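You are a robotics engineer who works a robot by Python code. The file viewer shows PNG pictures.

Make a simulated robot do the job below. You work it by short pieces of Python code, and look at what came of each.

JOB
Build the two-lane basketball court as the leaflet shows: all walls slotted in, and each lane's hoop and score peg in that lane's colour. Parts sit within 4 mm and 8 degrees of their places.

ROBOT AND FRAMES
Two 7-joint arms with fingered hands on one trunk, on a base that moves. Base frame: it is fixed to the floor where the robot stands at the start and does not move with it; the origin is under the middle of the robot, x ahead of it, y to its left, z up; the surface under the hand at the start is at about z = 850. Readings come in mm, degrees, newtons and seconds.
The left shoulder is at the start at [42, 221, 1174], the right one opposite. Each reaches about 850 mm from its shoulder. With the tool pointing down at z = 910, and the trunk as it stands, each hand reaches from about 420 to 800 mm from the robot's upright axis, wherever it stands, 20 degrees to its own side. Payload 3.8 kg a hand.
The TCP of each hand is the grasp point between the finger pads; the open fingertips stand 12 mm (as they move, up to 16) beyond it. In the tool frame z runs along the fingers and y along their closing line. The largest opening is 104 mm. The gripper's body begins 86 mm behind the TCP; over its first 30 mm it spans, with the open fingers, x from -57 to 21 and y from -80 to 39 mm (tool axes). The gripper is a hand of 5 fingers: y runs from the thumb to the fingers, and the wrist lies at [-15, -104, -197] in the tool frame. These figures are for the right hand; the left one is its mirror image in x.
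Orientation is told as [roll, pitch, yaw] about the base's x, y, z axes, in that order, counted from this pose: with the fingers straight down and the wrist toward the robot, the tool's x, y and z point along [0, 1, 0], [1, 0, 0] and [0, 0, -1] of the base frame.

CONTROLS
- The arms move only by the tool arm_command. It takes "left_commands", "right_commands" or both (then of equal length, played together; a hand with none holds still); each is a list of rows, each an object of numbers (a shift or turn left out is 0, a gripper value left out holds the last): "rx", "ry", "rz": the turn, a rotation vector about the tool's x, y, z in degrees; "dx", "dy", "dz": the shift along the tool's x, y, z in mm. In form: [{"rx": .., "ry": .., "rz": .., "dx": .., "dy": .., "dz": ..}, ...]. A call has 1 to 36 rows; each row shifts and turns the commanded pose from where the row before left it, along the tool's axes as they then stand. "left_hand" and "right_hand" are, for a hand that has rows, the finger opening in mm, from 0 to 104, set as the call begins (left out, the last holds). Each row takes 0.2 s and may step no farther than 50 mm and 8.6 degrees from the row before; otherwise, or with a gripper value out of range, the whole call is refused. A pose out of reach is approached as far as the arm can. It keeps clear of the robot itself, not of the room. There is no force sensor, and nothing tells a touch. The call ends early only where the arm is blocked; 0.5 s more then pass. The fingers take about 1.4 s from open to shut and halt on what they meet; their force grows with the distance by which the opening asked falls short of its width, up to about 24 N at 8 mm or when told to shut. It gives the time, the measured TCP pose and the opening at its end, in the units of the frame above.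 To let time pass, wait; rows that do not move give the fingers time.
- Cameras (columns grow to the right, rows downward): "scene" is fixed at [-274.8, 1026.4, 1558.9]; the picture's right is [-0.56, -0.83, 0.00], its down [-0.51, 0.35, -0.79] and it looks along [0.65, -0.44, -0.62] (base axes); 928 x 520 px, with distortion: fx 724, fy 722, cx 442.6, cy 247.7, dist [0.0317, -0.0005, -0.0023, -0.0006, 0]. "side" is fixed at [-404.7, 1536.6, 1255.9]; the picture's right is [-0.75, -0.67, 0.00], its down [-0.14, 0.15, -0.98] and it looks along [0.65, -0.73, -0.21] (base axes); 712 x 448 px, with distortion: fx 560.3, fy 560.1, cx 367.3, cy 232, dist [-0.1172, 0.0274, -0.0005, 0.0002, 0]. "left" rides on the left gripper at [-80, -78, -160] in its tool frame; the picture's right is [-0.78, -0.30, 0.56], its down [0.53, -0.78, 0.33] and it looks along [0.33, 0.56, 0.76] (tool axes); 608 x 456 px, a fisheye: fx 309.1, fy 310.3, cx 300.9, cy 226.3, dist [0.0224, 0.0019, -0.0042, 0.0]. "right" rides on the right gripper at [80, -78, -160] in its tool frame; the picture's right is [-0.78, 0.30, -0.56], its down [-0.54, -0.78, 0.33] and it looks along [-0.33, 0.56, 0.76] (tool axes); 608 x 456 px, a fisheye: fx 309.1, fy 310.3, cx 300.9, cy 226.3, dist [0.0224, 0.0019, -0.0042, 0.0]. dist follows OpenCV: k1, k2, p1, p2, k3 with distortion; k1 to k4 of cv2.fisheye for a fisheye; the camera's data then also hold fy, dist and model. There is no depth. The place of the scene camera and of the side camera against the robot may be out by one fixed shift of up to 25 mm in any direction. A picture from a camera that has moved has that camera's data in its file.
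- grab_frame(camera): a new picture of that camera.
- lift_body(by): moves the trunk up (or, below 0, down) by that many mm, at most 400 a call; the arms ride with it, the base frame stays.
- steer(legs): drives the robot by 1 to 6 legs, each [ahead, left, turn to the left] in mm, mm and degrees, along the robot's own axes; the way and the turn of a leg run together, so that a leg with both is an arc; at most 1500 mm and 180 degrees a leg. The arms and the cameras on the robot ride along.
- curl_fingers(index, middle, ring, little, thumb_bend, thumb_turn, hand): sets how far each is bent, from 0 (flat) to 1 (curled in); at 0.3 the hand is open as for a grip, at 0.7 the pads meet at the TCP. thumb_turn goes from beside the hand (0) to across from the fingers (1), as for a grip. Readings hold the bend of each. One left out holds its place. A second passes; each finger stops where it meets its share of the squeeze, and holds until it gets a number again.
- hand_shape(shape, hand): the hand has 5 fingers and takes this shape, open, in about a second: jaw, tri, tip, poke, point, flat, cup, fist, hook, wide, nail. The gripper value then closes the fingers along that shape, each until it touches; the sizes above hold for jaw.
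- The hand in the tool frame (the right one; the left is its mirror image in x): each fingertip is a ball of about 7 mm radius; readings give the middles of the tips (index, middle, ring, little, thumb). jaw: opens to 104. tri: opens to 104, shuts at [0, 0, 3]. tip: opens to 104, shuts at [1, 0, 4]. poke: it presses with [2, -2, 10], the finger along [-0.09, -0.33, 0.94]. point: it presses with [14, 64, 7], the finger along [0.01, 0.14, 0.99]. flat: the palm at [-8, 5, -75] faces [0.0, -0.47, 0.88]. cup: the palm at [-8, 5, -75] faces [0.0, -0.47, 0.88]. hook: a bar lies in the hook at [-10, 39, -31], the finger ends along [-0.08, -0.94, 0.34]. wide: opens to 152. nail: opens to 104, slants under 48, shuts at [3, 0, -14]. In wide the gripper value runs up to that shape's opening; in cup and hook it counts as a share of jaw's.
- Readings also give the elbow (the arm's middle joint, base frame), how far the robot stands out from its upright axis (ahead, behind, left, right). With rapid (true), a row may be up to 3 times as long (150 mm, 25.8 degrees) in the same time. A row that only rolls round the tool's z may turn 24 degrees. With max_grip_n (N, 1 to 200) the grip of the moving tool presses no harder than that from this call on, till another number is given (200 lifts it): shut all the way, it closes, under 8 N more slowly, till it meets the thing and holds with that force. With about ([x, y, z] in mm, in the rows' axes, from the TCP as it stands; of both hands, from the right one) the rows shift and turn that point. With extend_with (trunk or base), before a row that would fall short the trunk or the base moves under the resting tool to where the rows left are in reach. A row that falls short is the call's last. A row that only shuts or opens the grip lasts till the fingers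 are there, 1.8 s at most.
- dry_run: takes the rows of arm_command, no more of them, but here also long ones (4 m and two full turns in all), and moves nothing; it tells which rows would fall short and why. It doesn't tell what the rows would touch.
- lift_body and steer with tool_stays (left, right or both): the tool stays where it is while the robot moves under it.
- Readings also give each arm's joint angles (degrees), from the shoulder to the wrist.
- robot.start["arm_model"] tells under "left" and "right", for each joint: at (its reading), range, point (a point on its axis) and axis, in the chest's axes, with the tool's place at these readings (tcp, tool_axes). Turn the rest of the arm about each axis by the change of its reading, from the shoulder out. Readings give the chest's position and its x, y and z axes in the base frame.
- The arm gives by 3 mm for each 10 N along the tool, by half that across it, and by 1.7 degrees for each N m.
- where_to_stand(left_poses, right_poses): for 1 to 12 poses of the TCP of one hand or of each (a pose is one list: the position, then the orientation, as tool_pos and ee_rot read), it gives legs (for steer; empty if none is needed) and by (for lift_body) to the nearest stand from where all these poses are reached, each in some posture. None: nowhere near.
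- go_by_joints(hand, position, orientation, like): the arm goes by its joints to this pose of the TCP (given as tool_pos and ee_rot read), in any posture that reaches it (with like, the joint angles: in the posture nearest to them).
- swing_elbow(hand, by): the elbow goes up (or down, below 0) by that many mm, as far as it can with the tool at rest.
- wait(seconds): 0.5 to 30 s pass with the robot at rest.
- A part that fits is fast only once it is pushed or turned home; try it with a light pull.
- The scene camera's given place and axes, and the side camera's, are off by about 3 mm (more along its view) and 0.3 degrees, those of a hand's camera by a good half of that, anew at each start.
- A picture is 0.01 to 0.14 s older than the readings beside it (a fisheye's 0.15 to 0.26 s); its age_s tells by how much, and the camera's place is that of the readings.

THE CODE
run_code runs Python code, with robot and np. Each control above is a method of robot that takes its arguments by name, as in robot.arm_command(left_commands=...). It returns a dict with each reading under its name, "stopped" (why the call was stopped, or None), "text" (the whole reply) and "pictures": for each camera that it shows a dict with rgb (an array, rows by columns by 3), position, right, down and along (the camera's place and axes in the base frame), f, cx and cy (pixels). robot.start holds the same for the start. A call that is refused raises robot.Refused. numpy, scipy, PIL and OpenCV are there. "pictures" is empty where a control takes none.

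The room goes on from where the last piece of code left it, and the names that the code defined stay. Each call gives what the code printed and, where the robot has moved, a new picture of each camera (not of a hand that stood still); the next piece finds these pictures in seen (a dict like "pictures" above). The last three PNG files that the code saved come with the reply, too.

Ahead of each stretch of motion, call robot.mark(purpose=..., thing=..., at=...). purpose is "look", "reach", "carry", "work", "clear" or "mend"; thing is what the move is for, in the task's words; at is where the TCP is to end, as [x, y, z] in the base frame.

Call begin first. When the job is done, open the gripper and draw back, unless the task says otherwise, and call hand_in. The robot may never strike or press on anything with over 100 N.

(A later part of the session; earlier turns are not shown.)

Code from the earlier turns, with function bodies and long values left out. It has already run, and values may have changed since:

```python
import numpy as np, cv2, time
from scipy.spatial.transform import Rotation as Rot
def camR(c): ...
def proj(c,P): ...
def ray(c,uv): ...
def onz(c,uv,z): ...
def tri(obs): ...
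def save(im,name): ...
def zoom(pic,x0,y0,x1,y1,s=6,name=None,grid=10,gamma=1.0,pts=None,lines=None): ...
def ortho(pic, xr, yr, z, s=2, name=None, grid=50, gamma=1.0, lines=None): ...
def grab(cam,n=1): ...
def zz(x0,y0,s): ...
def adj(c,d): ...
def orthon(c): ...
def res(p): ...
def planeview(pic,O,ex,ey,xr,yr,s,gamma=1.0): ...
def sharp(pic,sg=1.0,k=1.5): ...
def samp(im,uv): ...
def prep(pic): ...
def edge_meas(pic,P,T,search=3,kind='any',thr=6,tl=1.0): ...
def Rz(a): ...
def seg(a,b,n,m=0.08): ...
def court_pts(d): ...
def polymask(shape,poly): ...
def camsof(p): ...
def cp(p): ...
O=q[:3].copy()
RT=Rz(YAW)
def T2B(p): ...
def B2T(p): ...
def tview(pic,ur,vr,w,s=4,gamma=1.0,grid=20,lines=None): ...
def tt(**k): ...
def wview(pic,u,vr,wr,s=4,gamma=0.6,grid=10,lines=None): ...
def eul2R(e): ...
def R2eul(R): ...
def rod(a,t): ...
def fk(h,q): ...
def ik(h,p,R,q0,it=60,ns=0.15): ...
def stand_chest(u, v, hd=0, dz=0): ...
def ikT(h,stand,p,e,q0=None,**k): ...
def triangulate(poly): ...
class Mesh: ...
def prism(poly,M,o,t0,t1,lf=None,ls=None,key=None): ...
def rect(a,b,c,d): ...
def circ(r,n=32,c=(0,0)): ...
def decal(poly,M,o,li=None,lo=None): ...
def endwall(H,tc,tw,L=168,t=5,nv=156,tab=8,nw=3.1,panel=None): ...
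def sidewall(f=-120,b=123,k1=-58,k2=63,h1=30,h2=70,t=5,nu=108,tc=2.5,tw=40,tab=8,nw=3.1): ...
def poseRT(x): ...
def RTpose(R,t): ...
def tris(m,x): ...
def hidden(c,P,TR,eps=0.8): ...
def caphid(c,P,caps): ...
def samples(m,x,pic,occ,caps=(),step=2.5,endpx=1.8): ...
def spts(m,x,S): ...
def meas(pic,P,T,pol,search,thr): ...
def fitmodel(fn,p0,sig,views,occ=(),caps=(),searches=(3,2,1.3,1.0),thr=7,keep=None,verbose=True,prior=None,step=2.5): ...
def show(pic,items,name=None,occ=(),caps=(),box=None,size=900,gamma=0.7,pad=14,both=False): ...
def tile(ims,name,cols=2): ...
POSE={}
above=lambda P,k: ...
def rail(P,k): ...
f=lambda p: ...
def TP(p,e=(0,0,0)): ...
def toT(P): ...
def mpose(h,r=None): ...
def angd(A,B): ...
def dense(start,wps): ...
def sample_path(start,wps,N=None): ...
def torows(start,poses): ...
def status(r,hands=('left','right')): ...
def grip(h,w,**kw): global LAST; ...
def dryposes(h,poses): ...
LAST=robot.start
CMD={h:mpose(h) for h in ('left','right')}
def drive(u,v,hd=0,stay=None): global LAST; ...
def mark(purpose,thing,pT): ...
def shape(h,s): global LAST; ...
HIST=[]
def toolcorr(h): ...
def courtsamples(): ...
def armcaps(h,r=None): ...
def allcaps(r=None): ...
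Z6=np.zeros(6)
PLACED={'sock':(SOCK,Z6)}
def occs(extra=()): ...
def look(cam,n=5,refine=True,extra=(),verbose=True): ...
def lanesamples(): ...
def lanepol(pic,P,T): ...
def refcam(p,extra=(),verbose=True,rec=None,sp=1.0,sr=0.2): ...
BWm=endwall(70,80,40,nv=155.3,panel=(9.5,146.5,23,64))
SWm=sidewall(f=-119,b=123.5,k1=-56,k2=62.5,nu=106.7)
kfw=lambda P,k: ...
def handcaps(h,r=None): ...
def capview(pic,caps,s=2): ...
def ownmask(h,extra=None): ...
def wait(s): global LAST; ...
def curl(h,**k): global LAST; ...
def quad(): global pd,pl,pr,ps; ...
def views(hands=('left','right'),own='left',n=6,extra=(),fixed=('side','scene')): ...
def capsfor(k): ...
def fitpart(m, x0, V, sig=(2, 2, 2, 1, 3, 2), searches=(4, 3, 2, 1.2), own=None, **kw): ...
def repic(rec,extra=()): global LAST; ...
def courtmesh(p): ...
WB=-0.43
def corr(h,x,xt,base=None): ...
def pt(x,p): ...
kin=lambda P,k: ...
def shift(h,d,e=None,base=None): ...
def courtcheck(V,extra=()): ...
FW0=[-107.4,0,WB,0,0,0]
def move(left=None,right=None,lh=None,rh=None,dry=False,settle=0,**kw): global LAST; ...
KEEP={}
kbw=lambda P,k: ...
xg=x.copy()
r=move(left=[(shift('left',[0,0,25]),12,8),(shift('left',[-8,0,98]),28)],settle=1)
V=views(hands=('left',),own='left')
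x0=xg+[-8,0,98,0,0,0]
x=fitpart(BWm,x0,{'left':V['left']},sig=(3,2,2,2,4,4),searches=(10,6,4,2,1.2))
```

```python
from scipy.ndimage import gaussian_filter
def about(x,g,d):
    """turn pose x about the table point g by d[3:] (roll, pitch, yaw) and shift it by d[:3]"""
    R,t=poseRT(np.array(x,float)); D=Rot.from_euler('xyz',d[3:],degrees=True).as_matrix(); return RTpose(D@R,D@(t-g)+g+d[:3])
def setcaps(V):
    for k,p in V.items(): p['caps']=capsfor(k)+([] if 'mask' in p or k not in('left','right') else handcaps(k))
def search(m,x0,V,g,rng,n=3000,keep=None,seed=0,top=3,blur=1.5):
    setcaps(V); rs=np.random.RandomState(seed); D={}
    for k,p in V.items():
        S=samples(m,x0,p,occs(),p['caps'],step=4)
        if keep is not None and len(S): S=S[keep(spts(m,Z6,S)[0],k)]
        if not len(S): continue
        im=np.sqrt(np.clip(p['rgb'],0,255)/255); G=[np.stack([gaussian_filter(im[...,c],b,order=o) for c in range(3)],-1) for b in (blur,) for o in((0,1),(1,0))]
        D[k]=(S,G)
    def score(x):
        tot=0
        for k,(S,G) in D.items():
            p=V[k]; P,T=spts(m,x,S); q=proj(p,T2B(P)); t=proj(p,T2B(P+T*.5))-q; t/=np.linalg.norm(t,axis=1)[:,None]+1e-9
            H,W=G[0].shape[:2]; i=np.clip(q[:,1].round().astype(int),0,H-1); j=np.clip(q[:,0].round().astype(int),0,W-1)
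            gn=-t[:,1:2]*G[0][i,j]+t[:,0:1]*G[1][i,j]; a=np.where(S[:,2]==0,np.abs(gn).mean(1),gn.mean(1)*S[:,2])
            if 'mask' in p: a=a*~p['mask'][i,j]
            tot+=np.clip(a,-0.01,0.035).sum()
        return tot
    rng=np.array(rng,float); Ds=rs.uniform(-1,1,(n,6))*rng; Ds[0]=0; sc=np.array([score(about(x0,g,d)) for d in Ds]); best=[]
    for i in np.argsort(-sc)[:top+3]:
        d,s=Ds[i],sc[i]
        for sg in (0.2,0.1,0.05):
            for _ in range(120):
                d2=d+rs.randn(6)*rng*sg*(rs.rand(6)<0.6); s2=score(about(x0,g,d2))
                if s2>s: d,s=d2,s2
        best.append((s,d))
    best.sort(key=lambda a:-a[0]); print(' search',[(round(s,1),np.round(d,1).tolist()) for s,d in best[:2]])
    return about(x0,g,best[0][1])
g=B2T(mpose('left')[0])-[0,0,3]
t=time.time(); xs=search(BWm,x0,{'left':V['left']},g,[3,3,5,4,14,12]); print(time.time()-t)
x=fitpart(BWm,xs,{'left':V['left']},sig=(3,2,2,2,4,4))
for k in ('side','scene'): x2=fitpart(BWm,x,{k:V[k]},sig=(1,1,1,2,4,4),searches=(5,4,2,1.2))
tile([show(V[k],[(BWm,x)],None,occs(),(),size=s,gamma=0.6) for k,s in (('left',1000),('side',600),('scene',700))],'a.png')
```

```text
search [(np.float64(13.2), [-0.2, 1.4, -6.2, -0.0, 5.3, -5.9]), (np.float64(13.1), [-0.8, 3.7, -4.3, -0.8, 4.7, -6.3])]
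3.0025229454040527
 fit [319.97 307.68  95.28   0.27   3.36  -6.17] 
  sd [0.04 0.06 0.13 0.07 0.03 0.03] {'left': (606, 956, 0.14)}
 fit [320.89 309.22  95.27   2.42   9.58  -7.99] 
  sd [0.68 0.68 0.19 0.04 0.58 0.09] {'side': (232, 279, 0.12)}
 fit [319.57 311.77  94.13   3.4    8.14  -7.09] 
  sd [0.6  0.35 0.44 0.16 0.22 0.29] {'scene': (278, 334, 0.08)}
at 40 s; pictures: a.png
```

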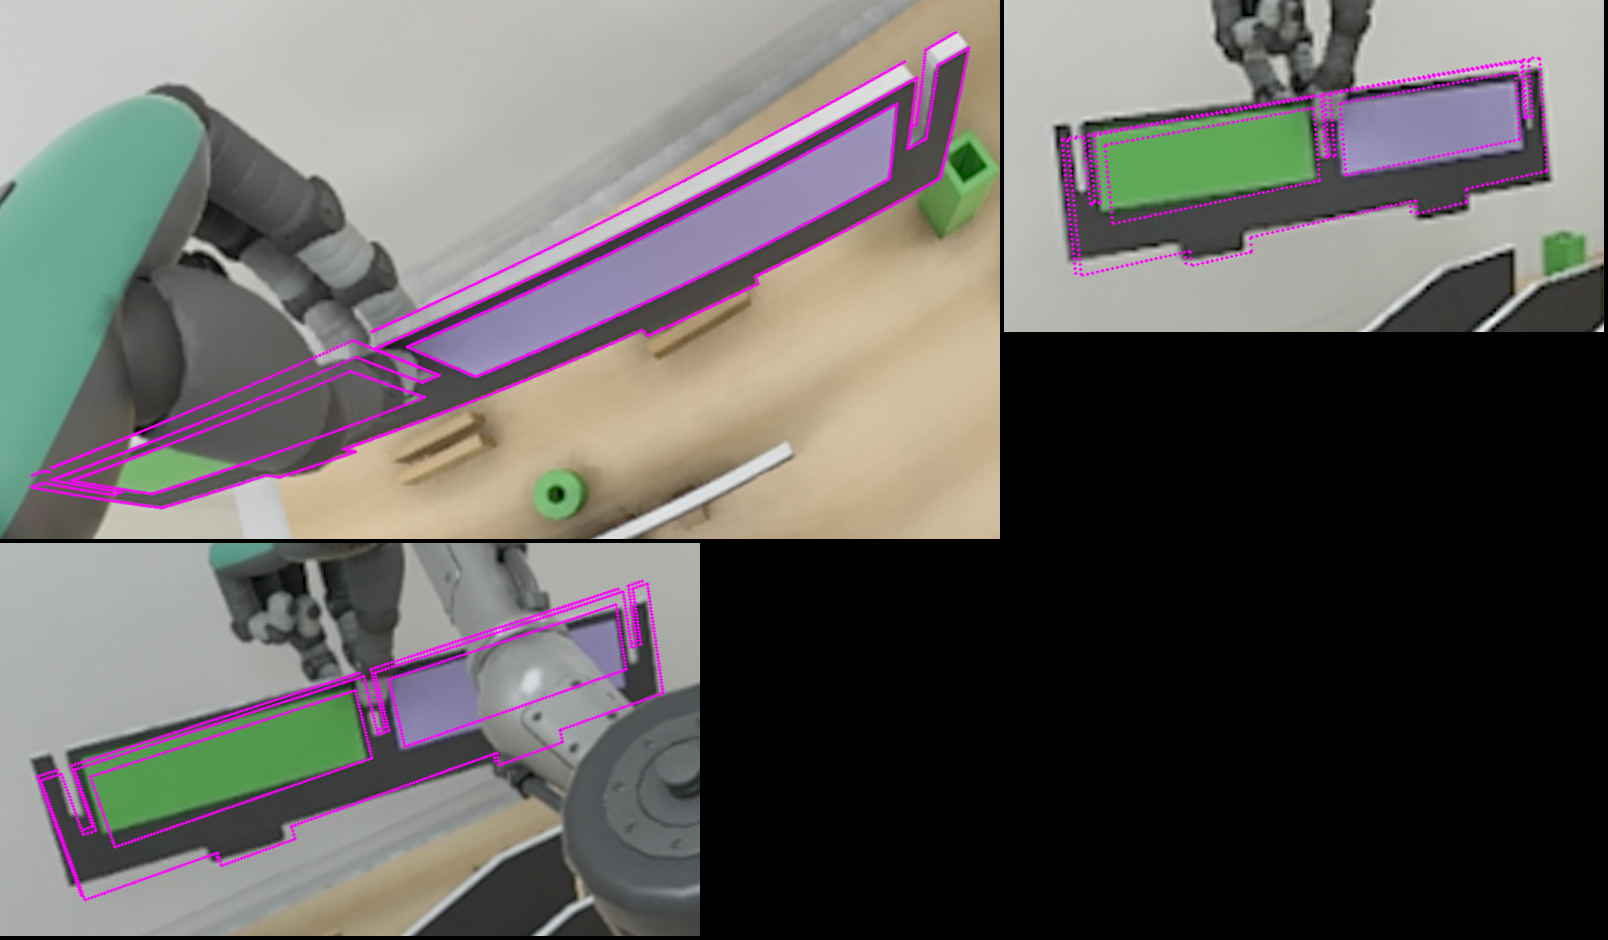

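```python
tp=B2T(mpose('left')[0]); print(tp)
def gpose(p):  # p: grip point (u,v), depth of the grip point under the top edge, roll, pitch, yaw
    R=Rot.from_euler('xyz',p[3:6],degrees=True).as_matrix(); return RTpose(R,np.array([p[0],p[1],tp[2]-3.5])-R@[0,0,70-p[2]])
for k in ('left','side','scene'):
    print(k,V[k]['age_s']); fitmodel(lambda p:(BWm,gpose(p)),[tp[0]-1.5,tp[1]+1.5,10,2,6,-7] if k!='left' else [tp[0]-3.5,tp[1]+1,11,0.3,3.4,-6.2],[1,1,4,3,5,4],{k:V[k]},occs(),None,searches=(4,3,2,1.2))
def same(a,b,box,name):
    pp=dict(a); pp['rgb']=np.stack([a['rgb'].mean(2),b['rgb'].mean(2),b['rgb'].mean(2)],-1); return zoom(pp,*box,6,name,grid=0,gamma=0.6)
L=[h for h in HIST if h['cam']=='left']; print([(i,h['r']['time_s']) for i,h in enumerate(L)])
get=lambda t:[h for h in L if abs(h['r']['time_s']-t)<0.05][-1]['raw']
tile([zoom(get(t),225,190,355,335,4.2,grid=20,gamma=0.6) for t in (15.4,18.7,20.7,23.1,37.8,39.7)],'a.png',3)
tile([zoom(V['side'],215,180,275,235,13,grid=10,gamma=0.6),zoom(V['scene'],180,110,250,180,10,grid=10,gamma=0.6)],'b.png')
```

```text
[326.89 305.97 157.63]
left 0.225
 fit [323.36 307.04  11.08   0.27   3.35  -6.17] 
  sd [0.05 0.08 0.13 0.07 0.03 0.02] {'left': (607, 956, 0.14)}
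side 0.093
 fit [326.7  308.7   11.23   2.48   8.98  -7.74] 
  sd [0.69 0.65 0.2  0.04 0.54 0.09] {'side': (236, 286, 0.11)}
scene 0.051
 fit [325.41 308.02  10.55   3.76   7.72  -6.47] 
  sd [0.74 0.29 0.43 0.15 0.2  0.26] {'scene': (285, 341, 0.08)}
[(0, 9.6), (1, 12.7), (2, 15.4), (3, 18.7), (4, 18.7), (5, 18.7), (6, 20.7), (7, 21.6), (8, 22.1), (9, 23.1), (10, 23.8), (11, 25.2), (12, 29.5), (13, 32.8), (14, 35.3), (15, 37.8), (16, 39.7)]
at 40 s; pictures: a.png, b.png
```

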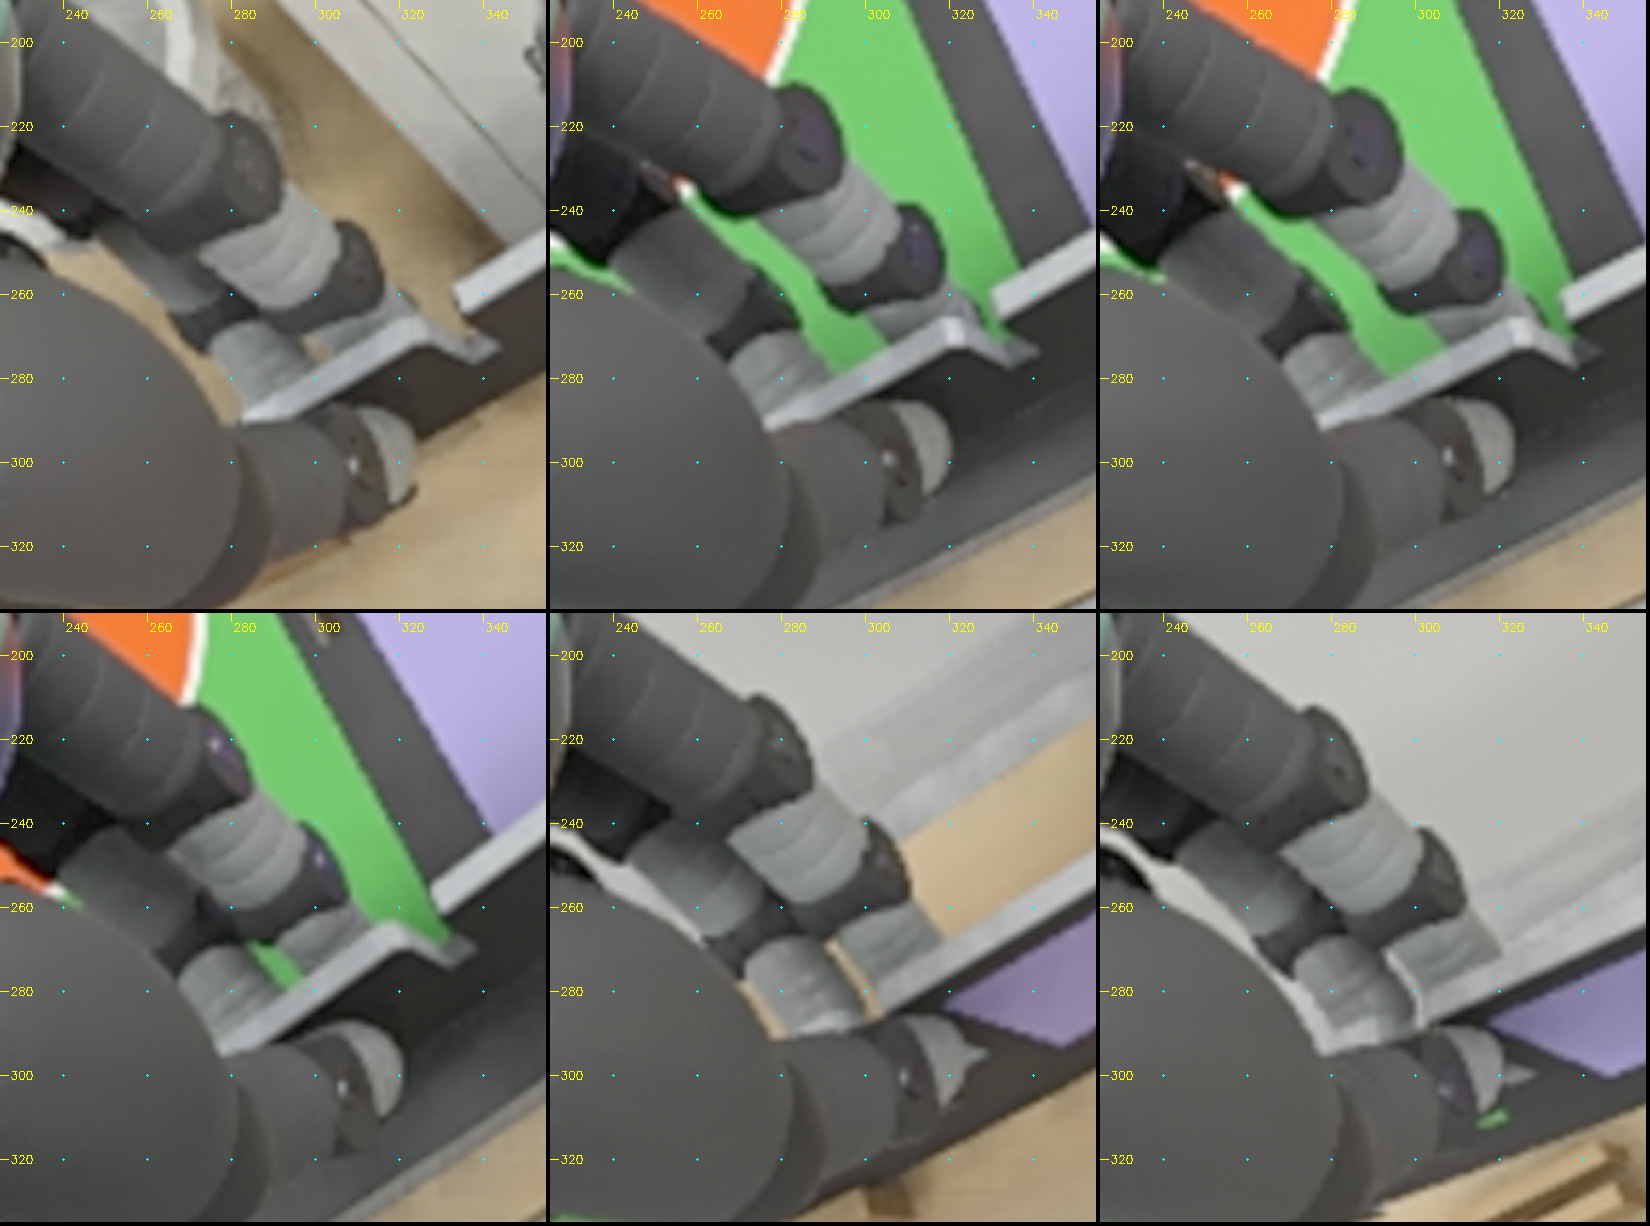

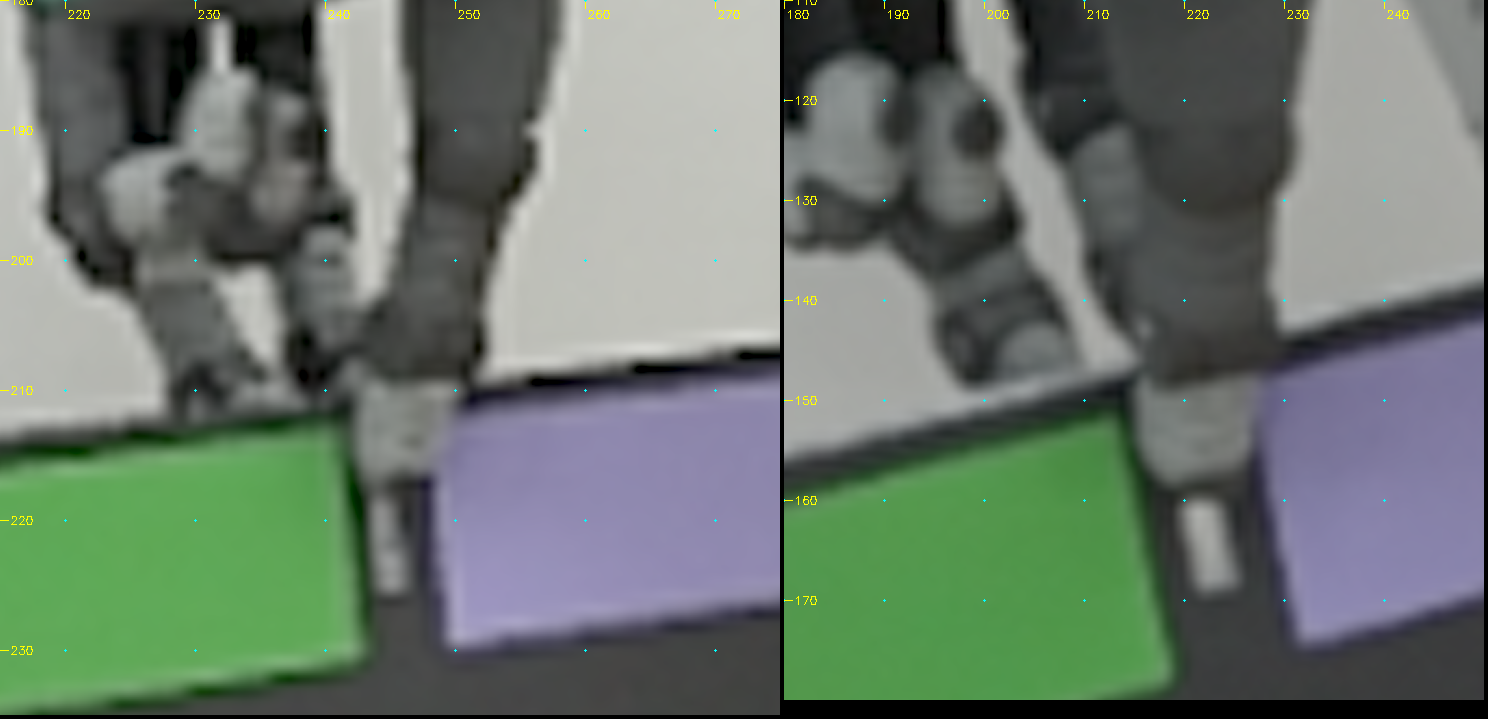

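```python
mark('mend','back wall',[327,306,157])
r=curl('left',index=0.70,middle=0.70,thumb_bend=0.70)
V=views(hands=('left',),own='left'); tp=B2T(mpose('left')[0])
xs=search(BWm,gpose([tp[0]-2,tp[1]+1,11,1,3,-3]),{'left':V['left']},tp-[0,0,3],[3,3,5,8,14,12])
x=fitpart(BWm,xs,{'left':V['left']},sig=(3,2,2,2,4,4)); setcaps(V)
p0=np.r_[pt(x,[0,0,59])[:2],pt(x,[0,0,70])[2]-(tp[2]-3.5),x[3:]]
for k in ('left','side','scene'):
    print(k,V[k]['age_s']); fitmodel(lambda p:(BWm,gpose(p)),p0,[1,1,4,3,5,4],{k:V[k]},occs(),None,searches=(4,3,2,1.2))
tile([show(V[k],[(BWm,x)],None,occs(),(),size=s,gamma=0.6) for k,s in (('left',1000),('side',600),('scene',700))],'a.png')
```

```text
curl 40.9 0.0 [[-6.5, 7.1, 4.1], [11.6, 7.1, 4.7], [25.1, -7.0, -55.4], [36.8, -7.5, -62.5], [-1.1, -6.8, 1.8]] [0.7, 0.7, 0.95, 0.96, 0.72, 1.0]
 search [(np.float64(14.2), [1.1, 0.2, -2.1, -0.6, 0.2, 5.0]), (np.float64(14.2), [0.5, -1.8, -0.8, 1.0, 0.5, 5.7])]
 fit [321.55 307.06  95.9    0.95   3.11   2.13] 
  sd [0.03 0.04 0.09 0.05 0.03 0.02] {'left': (668, 973, 0.15)}
left 0.226
 fit [324.73 306.21  11.79   0.96   3.11   2.13] 
  sd [0.05 0.06 0.09 0.05 0.03 0.02] {'left': (668, 973, 0.15)}
side 0.061
 fit [326.73 308.29  13.05   0.71   3.13   1.53] 
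  sd [0.69 0.67 0.2  0.05 0.33 0.06] {'side': (230, 262, 0.09)}
scene 0.085
 fit [325.34 307.46  12.8    0.65   2.94   1.65] 
  sd [0.76 0.29 0.47 0.09 0.15 0.14] {'scene': (290, 338, 0.07)}
at 41 s; pictures: scene, side, a.png
```

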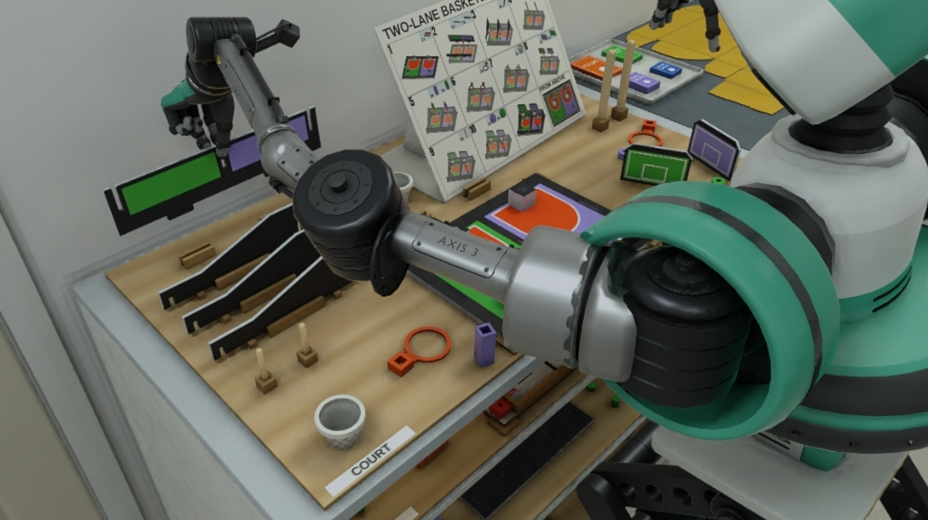

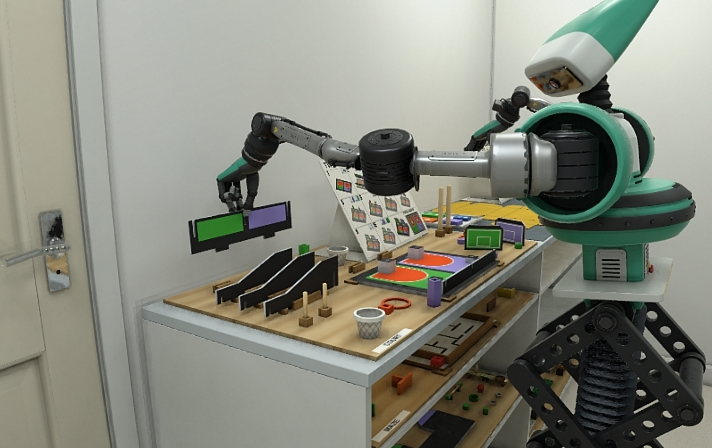

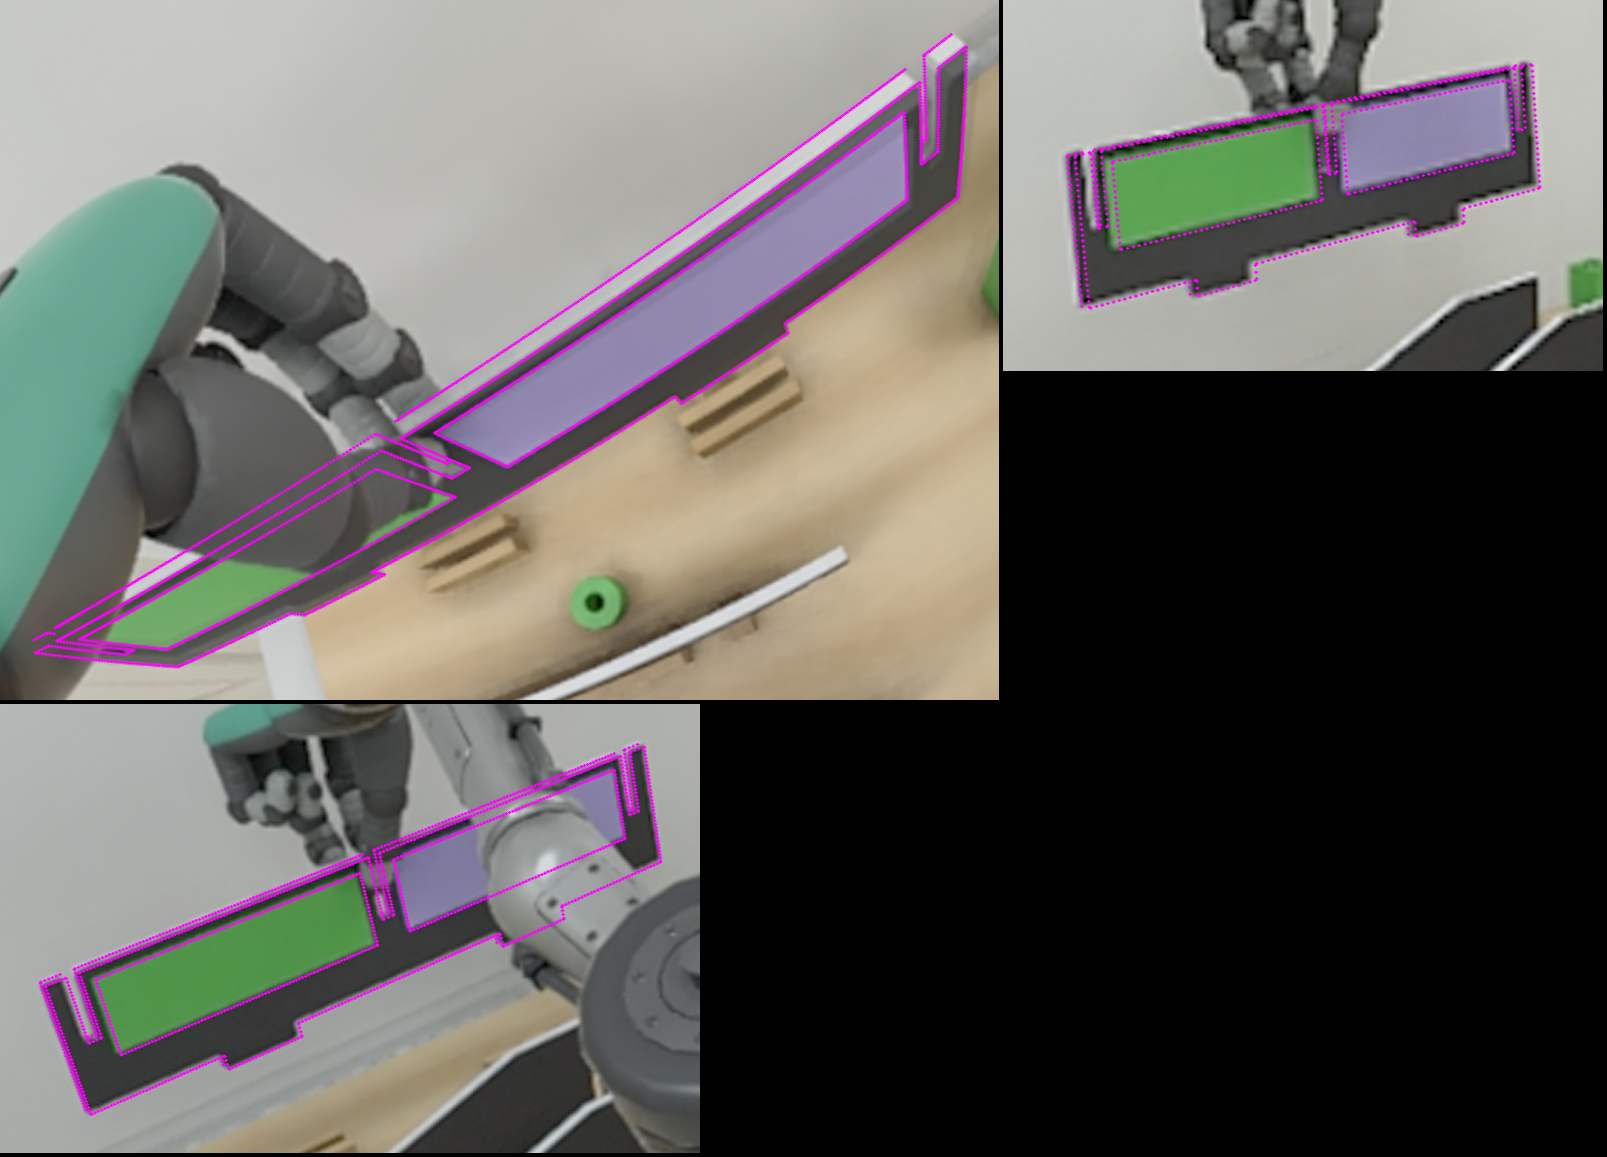

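```python
mark('carry','back wall',[110,0,102])
xh=x.copy()
r=move(left=[(corr('left',xh,[150,240,98,0,0,0]),32,70),(corr('left',xh,[110,25,92,0,0,0]),32,45),(corr('left',xh,[109.5,0,42,0,0,0]),14)],settle=2)
xt=np.array([109.5,0,42,0,0,0.])
V=views(extra=[(BWm,xt)]); tp=B2T(mpose('left')[0])
xs=search(BWm,xt,{'left':V['left']},tp-[0,0,3],[2,2,3,3,6,6],n=1500)
x=fitpart(BWm,xs,{'left':V['left']},sig=(3,2,2,2,4,4))
x2=fitpart(BWm,x,{k:V[k] for k in ('side','scene')},sig=(1,1,1,2,4,4))
x3=fitpart(BWm,x,V,sig=(3,2,2,2,4,4))
tile([show(V[k],[(BWm,x)],None,occs(),(),size=s,gamma=0.6) for k,s in (('left',1000),('side',600),('scene',700),('right',500))],'a.png')
```

```text
19 rows t 44.9 stopped None chest [-70.3, 440.2, 1178.2] base [-76.5, 439.4, 9.8]
  left T [112.   -1.2 103.7] [-0.8 -3.4 -2.1] off cmd [ 0.2 -0.3  0.4] [ 0.  -0.3 -0. ] open 0.0 q [85, 12, -79, 94, 40, -88, 75]
  elbows [[-92.0, 333.0, 250.0]]
 cam refit [ 0.62  0.56  0.11 -0.06 -0.06 -0.23] 128 of 257 med px 0.09
 cam refit [ 0.03 -0.46 -0.17 -0.1  -0.02 -0.02] 53 of 253 med px 0.03
 search [(np.float64(13.1), [2.0, -1.4, -1.2, -0.7, 2.0, 0.2]), (np.float64(13.1), [1.5, 0.2, -0.7, -1.8, 1.6, -0.3])]
 fit [108.9   -2.05  43.28  -1.19   1.61  -0.19] 
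  sd [0.04 0.05 0.08 0.04 0.04 0.02] {'left': (604, 976, 0.16)}
 fit [108.94  -0.59  43.39  -1.07   1.57  -0.1 ] 
  sd [0.38 0.53 0.29 0.08 0.16 0.04] {'side': (82, 89, 0.09), 'scene': (137, 137, 0.13)}
 fit [108.93  -1.92  43.21  -1.19   1.62  -0.2 ] 
  sd [0.03 0.04 0.07 0.03 0.03 0.01] {'left': (603, 975, 0.18), 'right': (169, 378, 0.26), 'side': (80, 88, 0.2), 'scene': (136, 136, 0.18)}
at 45 s; pictures: scene, left, side, a.png
```

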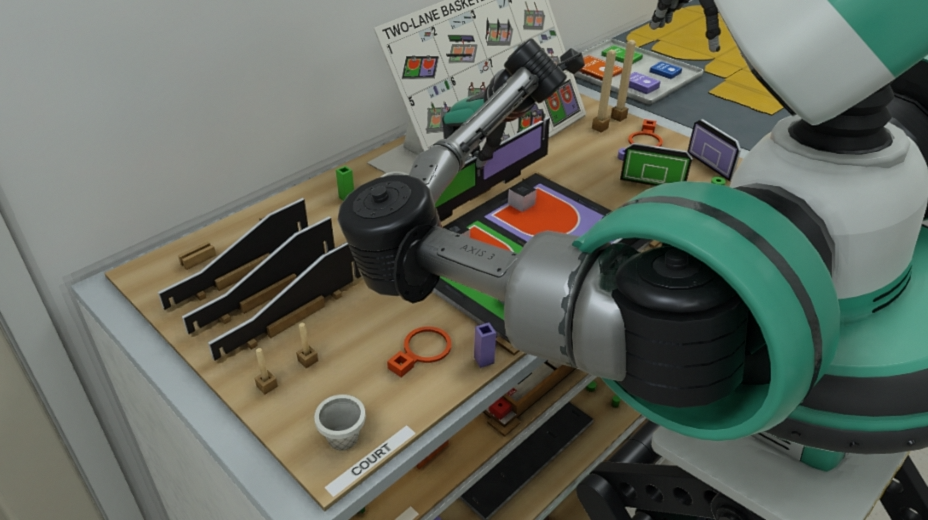

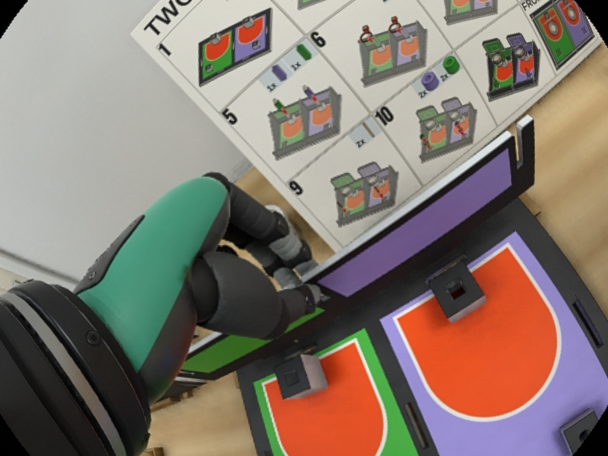

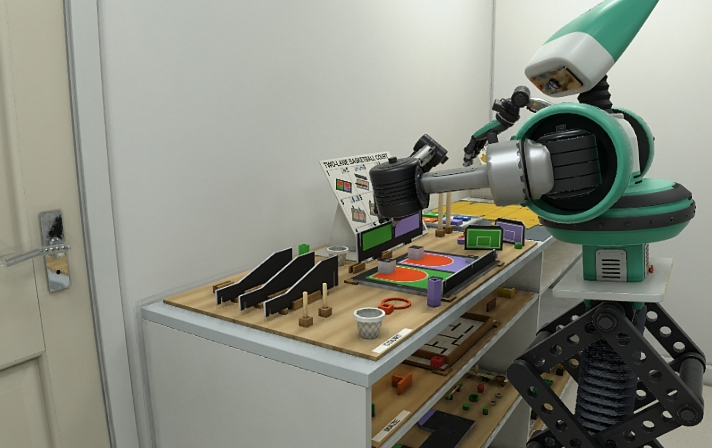

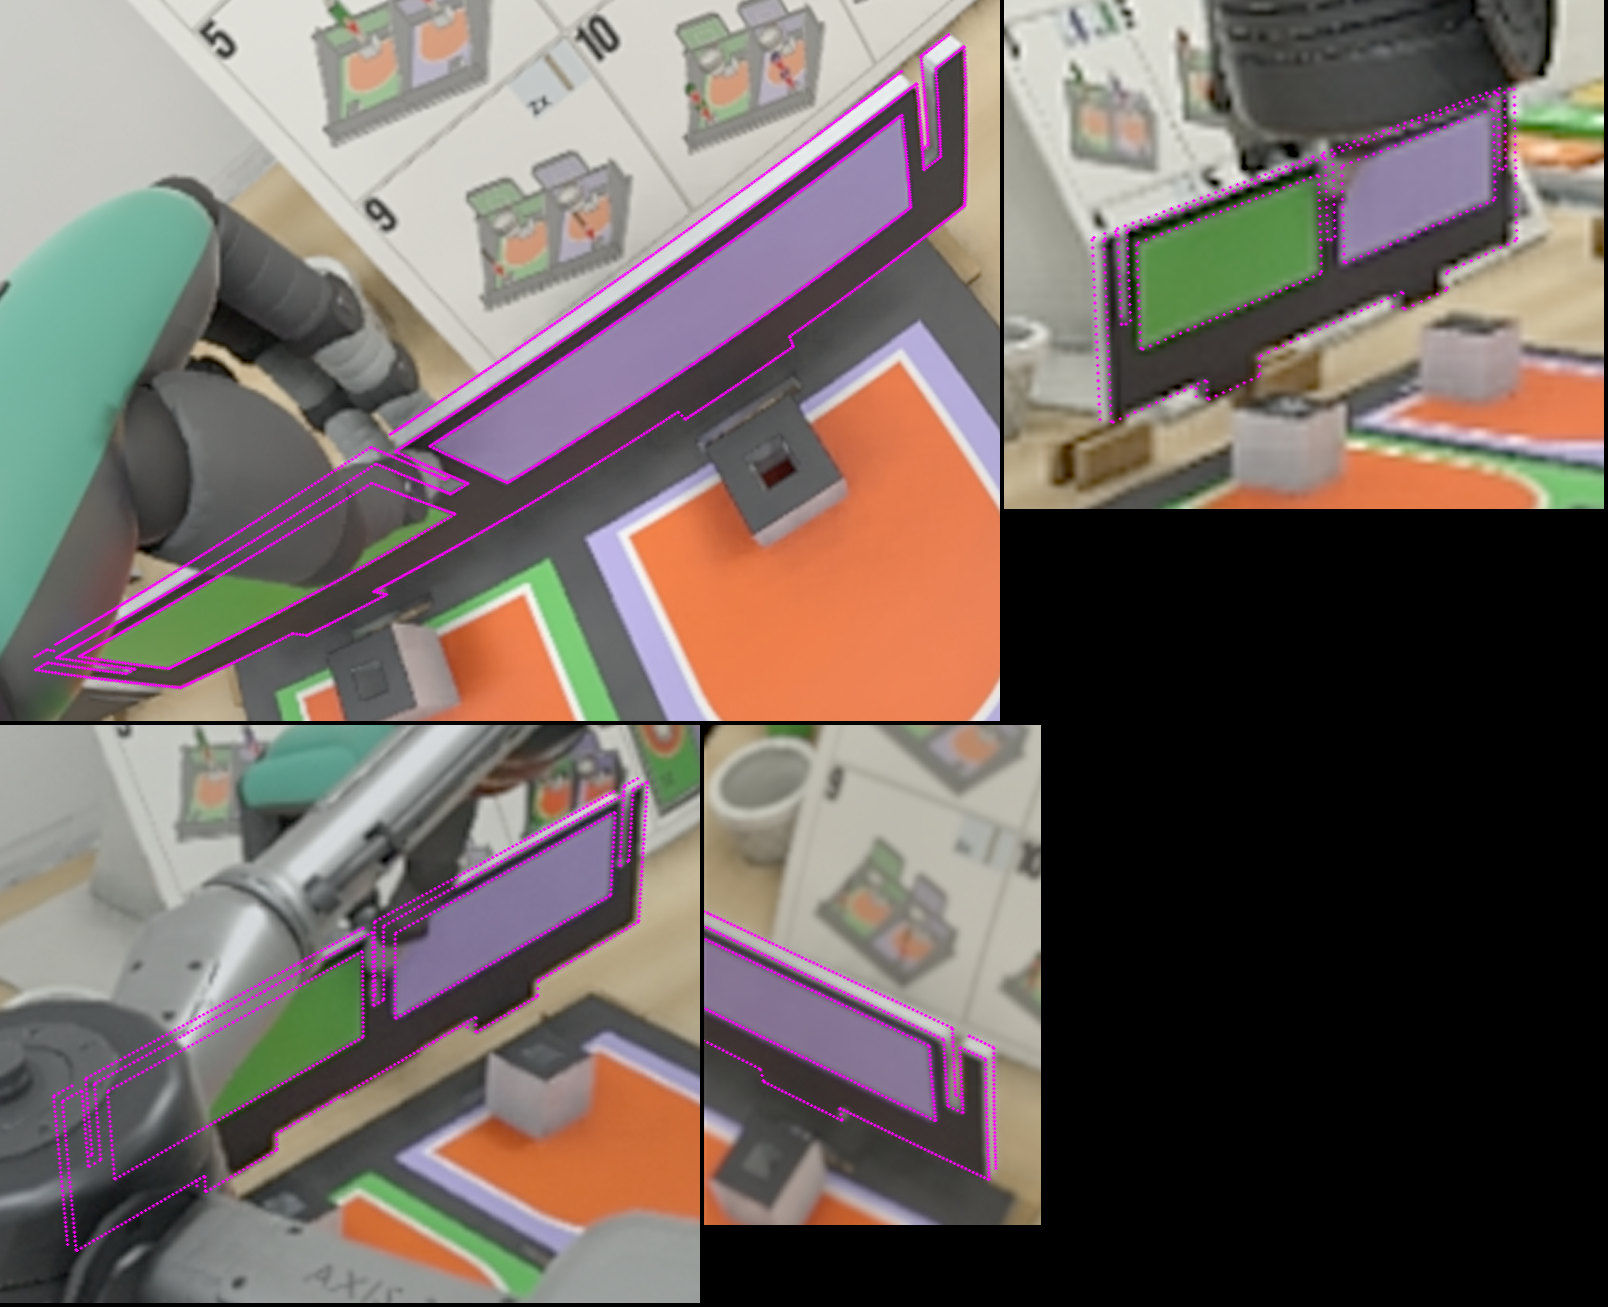

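```python
def fb(p): return endwall(p[6],p[14],p[15],L=p[7],t=p[8],nv=p[9],panel=p[10:14],tab=p[16],nw=p[17]),p[:6]
setcaps(V); p0=np.r_[x,70,168,5,155.3,9.5,146.5,23,64,80,40,8,3.1]
pa=fitmodel(fb,p0,[2,2,2,1,2,1,1,1,.3,1,1,1,1,1,1,1,1,.5],V,occs(),None,searches=(2,1.2,1))
pb=fitmodel(fb,p0,[2,2,2,1,2,1,.01,1,.3,1,1,1,1,1,1,1,1,.5],{'left':V['left']},occs(),None,searches=(2,1.2,1))
def face(pic,x,vr,wr,s,lines=None):
    R,t=poseRT(x); c=planeview(pic,T2B(R@[-2.5,vr[1],wr[1]]+t),-RT@R[:,1],-RT@R[:,2],(0,vr[1]-vr[0]),(0,wr[1]-wr[0]),s,0.5).astype(np.uint8).copy()
    for y in range(int(np.ceil(vr[0]/10))*10,int(vr[1]),10):
        X_=int((vr[1]-y)*s); cv2.putText(c,str(y),(X_-10,12),0,0.35,(255,255,0),1)
        for w in range(int(np.ceil(wr[0]/10))*10,int(wr[1]),10): cv2.circle(c,(X_,int((wr[1]-w)*s)),1,(0,255,255),-1)
    return c
tile([face(V['left'],x,(-175,175),(-15,80),4.6),face(V['scene'],x,(-175,175),(-15,80),4.6),tview(V['left'],(95,135),(-110,110),WB,7.3,0.5,10)],'a.png',1)
```

```text
fit [108.69  -1.72  43.4   -1.24   1.85  -0.23  69.87 168.52   4.62 155.35   9.8  146.65  22.8   63.39  79.55  39.7    8.63   2.69] 
  sd [0.07 0.07 0.14 0.03 0.09 0.02 0.2  0.09 0.03 0.09 0.1  0.09 0.12 0.19 0.38 0.65 0.26 0.05] {'left': (604, 977, 0.07), 'right': (173, 382, 0.32), 'side': (81, 89, 0.15), 'scene': (136, 137, 0.2)}
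 fit [108.46  -1.94  43.76  -1.28   1.78  -0.24  70.   168.07   4.57 154.91   9.82 146.22  23.    63.47  79.87  40.06   8.     2.64] 
  sd [0.21 0.22 0.49 0.05 0.09 0.02 0.01 0.47 0.04 0.45 0.12 0.42 0.1  0.05 0.58 0.91 1.   0.05] {'left': (604, 978, 0.06)}
at 45 s; pictures: a.png
```

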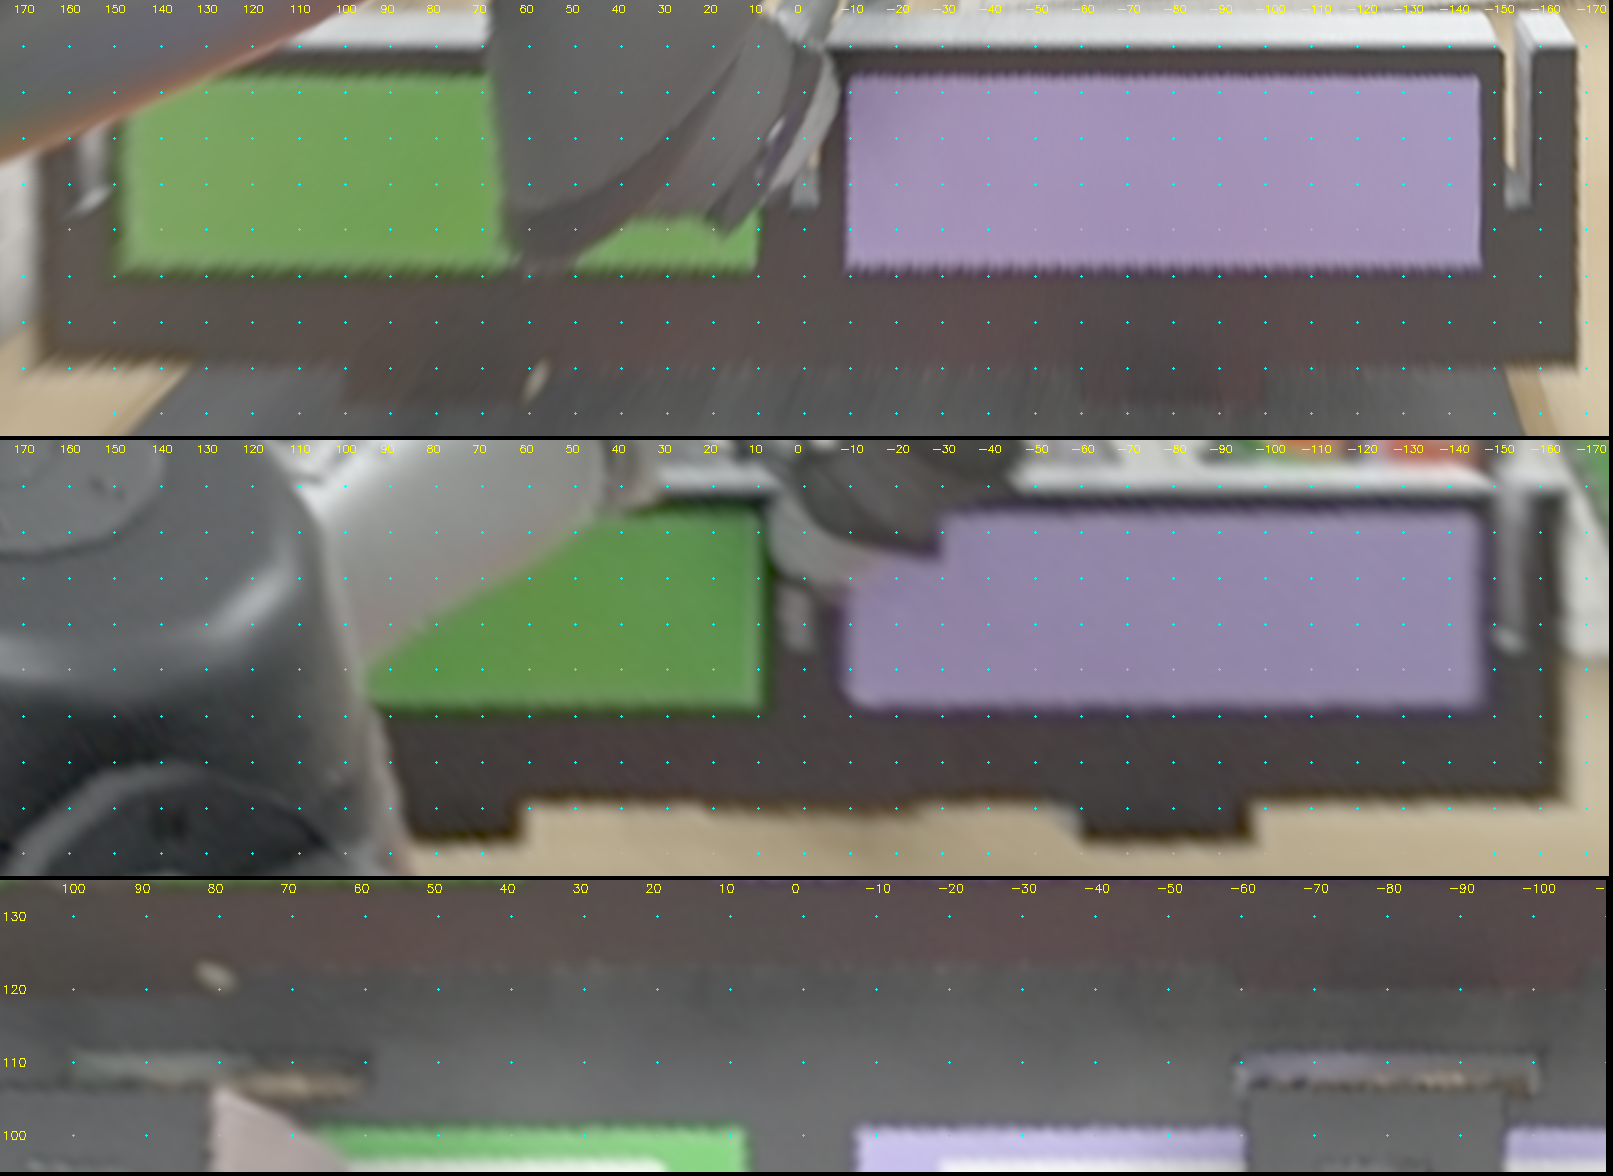

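```python
BWm=endwall(70,80,40,L=168.3,t=4.65,nv=155.2,panel=(9.8,146.5,22.9,63.45),nw=2.7); FWm=endwall(30,60,30,L=168.3,t=4.65,nv=155.2,nw=2.7); PLACED['fw']=(FWm,np.array(FW0))
x=fitpart(BWm,x,{k:V[k] for k in ('left','side','scene')},searches=(2,1.2))
mark('carry','back wall',[111,0,72])
xt=np.array([108.25,0,10,0,0,0.])
r=move(left=[(corr('left',x,[108.25,0,20,0,0,0]),9,4),(corr('left',x,xt),4)],settle=2)
V=views(extra=[(BWm,xt)]); x=fitpart(BWm,xt,{k:V[k] for k in ('left','side','scene')},searches=(4,3,2,1.2)); print(pt(x,[[0,80,-8],[0,-80,-8]]))
x2=fitpart(BWm,x,{k:V[k] for k in ('side','scene','right')},sig=(1,1,1,2,4,4),searches=(2,1.2))
```

```text
fit [108.67  -1.8   43.44  -1.25   1.79  -0.23] 
  sd [0.03 0.04 0.06 0.03 0.03 0.02] {'left': (604, 977, 0.07), 'side': (81, 89, 0.14), 'scene': (136, 136, 0.24)}
8 rows t 46.6 stopped None chest [-70.2, 440.1, 1178.1] base [-76.5, 439.4, 9.8]
  left T [109.3  -1.5  70.7] [ 0.2 -5.1 -2.1] off cmd [-0.2 -1.2  0.8] [-0.3 -0.2 -0.1] open 0.0 q [82, 12, -82, 94, 35, -86, 77]
  elbows [[-96.0, 335.0, 233.0]]
 cam refit [ 0.43  0.01 -0.26 -0.09 -0.04 -0.2 ] 116 of 256 med px 0.09
 cam refit [-0.01 -0.45 -0.18 -0.1  -0.01 -0.01] 53 of 253 med px 0.02
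 fit [107.82   0.06   9.44  -0.2    0.24  -0.07] 
  sd [0.04 0.04 0.07 0.03 0.04 0.02] {'left': (581, 947, 0.06), 'side': (79, 87, 0.14), 'scene': (61, 77, 0.22)}
[[107.89  80.03   1.16]
 [107.68 -79.97   1.73]]
 fit [107.64   1.05   9.3    0.07   0.16   0.03] 
  sd [0.14 0.12 0.14 0.07 0.14 0.04] {'side': (80, 88, 0.13), 'scene': (63, 79, 0.22), 'right': (159, 296, 0.3)}
at 47 s; pictures: scene, left, side
```

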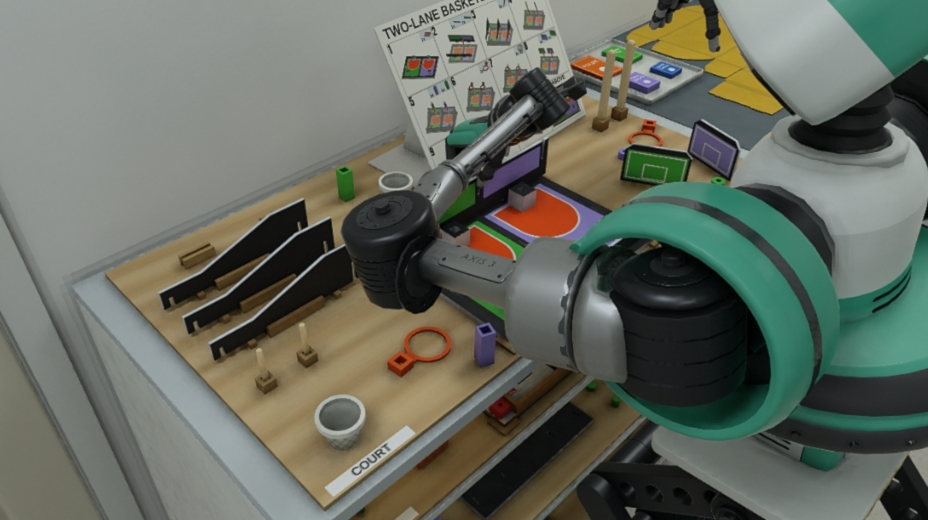

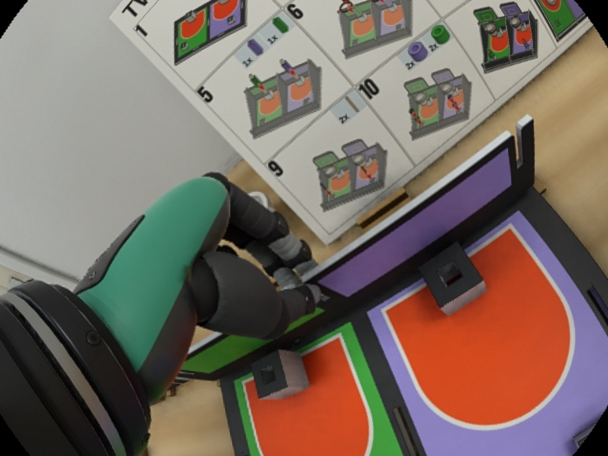

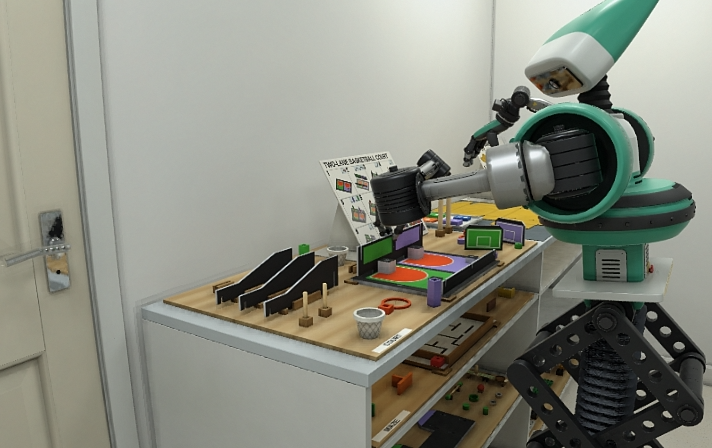

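```python
mark('carry','back wall',[110,0,63])
xt=np.array([108.25,0,3,0,0,0.])
r=move(left=[(corr('left',x,[108.25,0,8.8,0,0,0]),0.8),(corr('left',x,xt),1.8)],settle=1)
V=views(hands=('left',),extra=[(BWm,xt)]); x=fitpart(BWm,xt,V,searches=(6,4,2,1.2),keep=kin); print(pt(x,[[0,80,-8],[0,-80,-8]]))
show(V['left'],[(BWm,x)],'a.png',occs(),(),size=1300,gamma=0.6)
```

```text
7 rows t 48.1 stopped None chest [-70.2, 440.1, 1178.1] base [-76.5, 439.4, 9.8]
  left T [109.8  -0.9  63.5] [ 0.7 -5.4 -2.1] off cmd [ 0.1 -0.3 -0. ] [ 0.  -0.3 -0.2] open 0.0 q [81, 12, -83, 94, 34, -86, 78]
  elbows [[-98.0, 334.0, 228.0]]
 cam refit [ 0.19 -0.42  1.62 -0.13  0.   -0.12] 110 of 256 med px 0.1
 fit [108.78  -0.17   3.85   0.04   0.47  -0.02] 
  sd [0.04 0.04 0.07 0.03 0.04 0.02] {'left': (581, 936, 0.07), 'side': (73, 86, 0.16), 'scene': (51, 66, 0.32)}
[[108.74  79.83  -4.09]
 [108.69 -80.17  -4.21]]
at 48 s; pictures: scene, left, side, a.png
```

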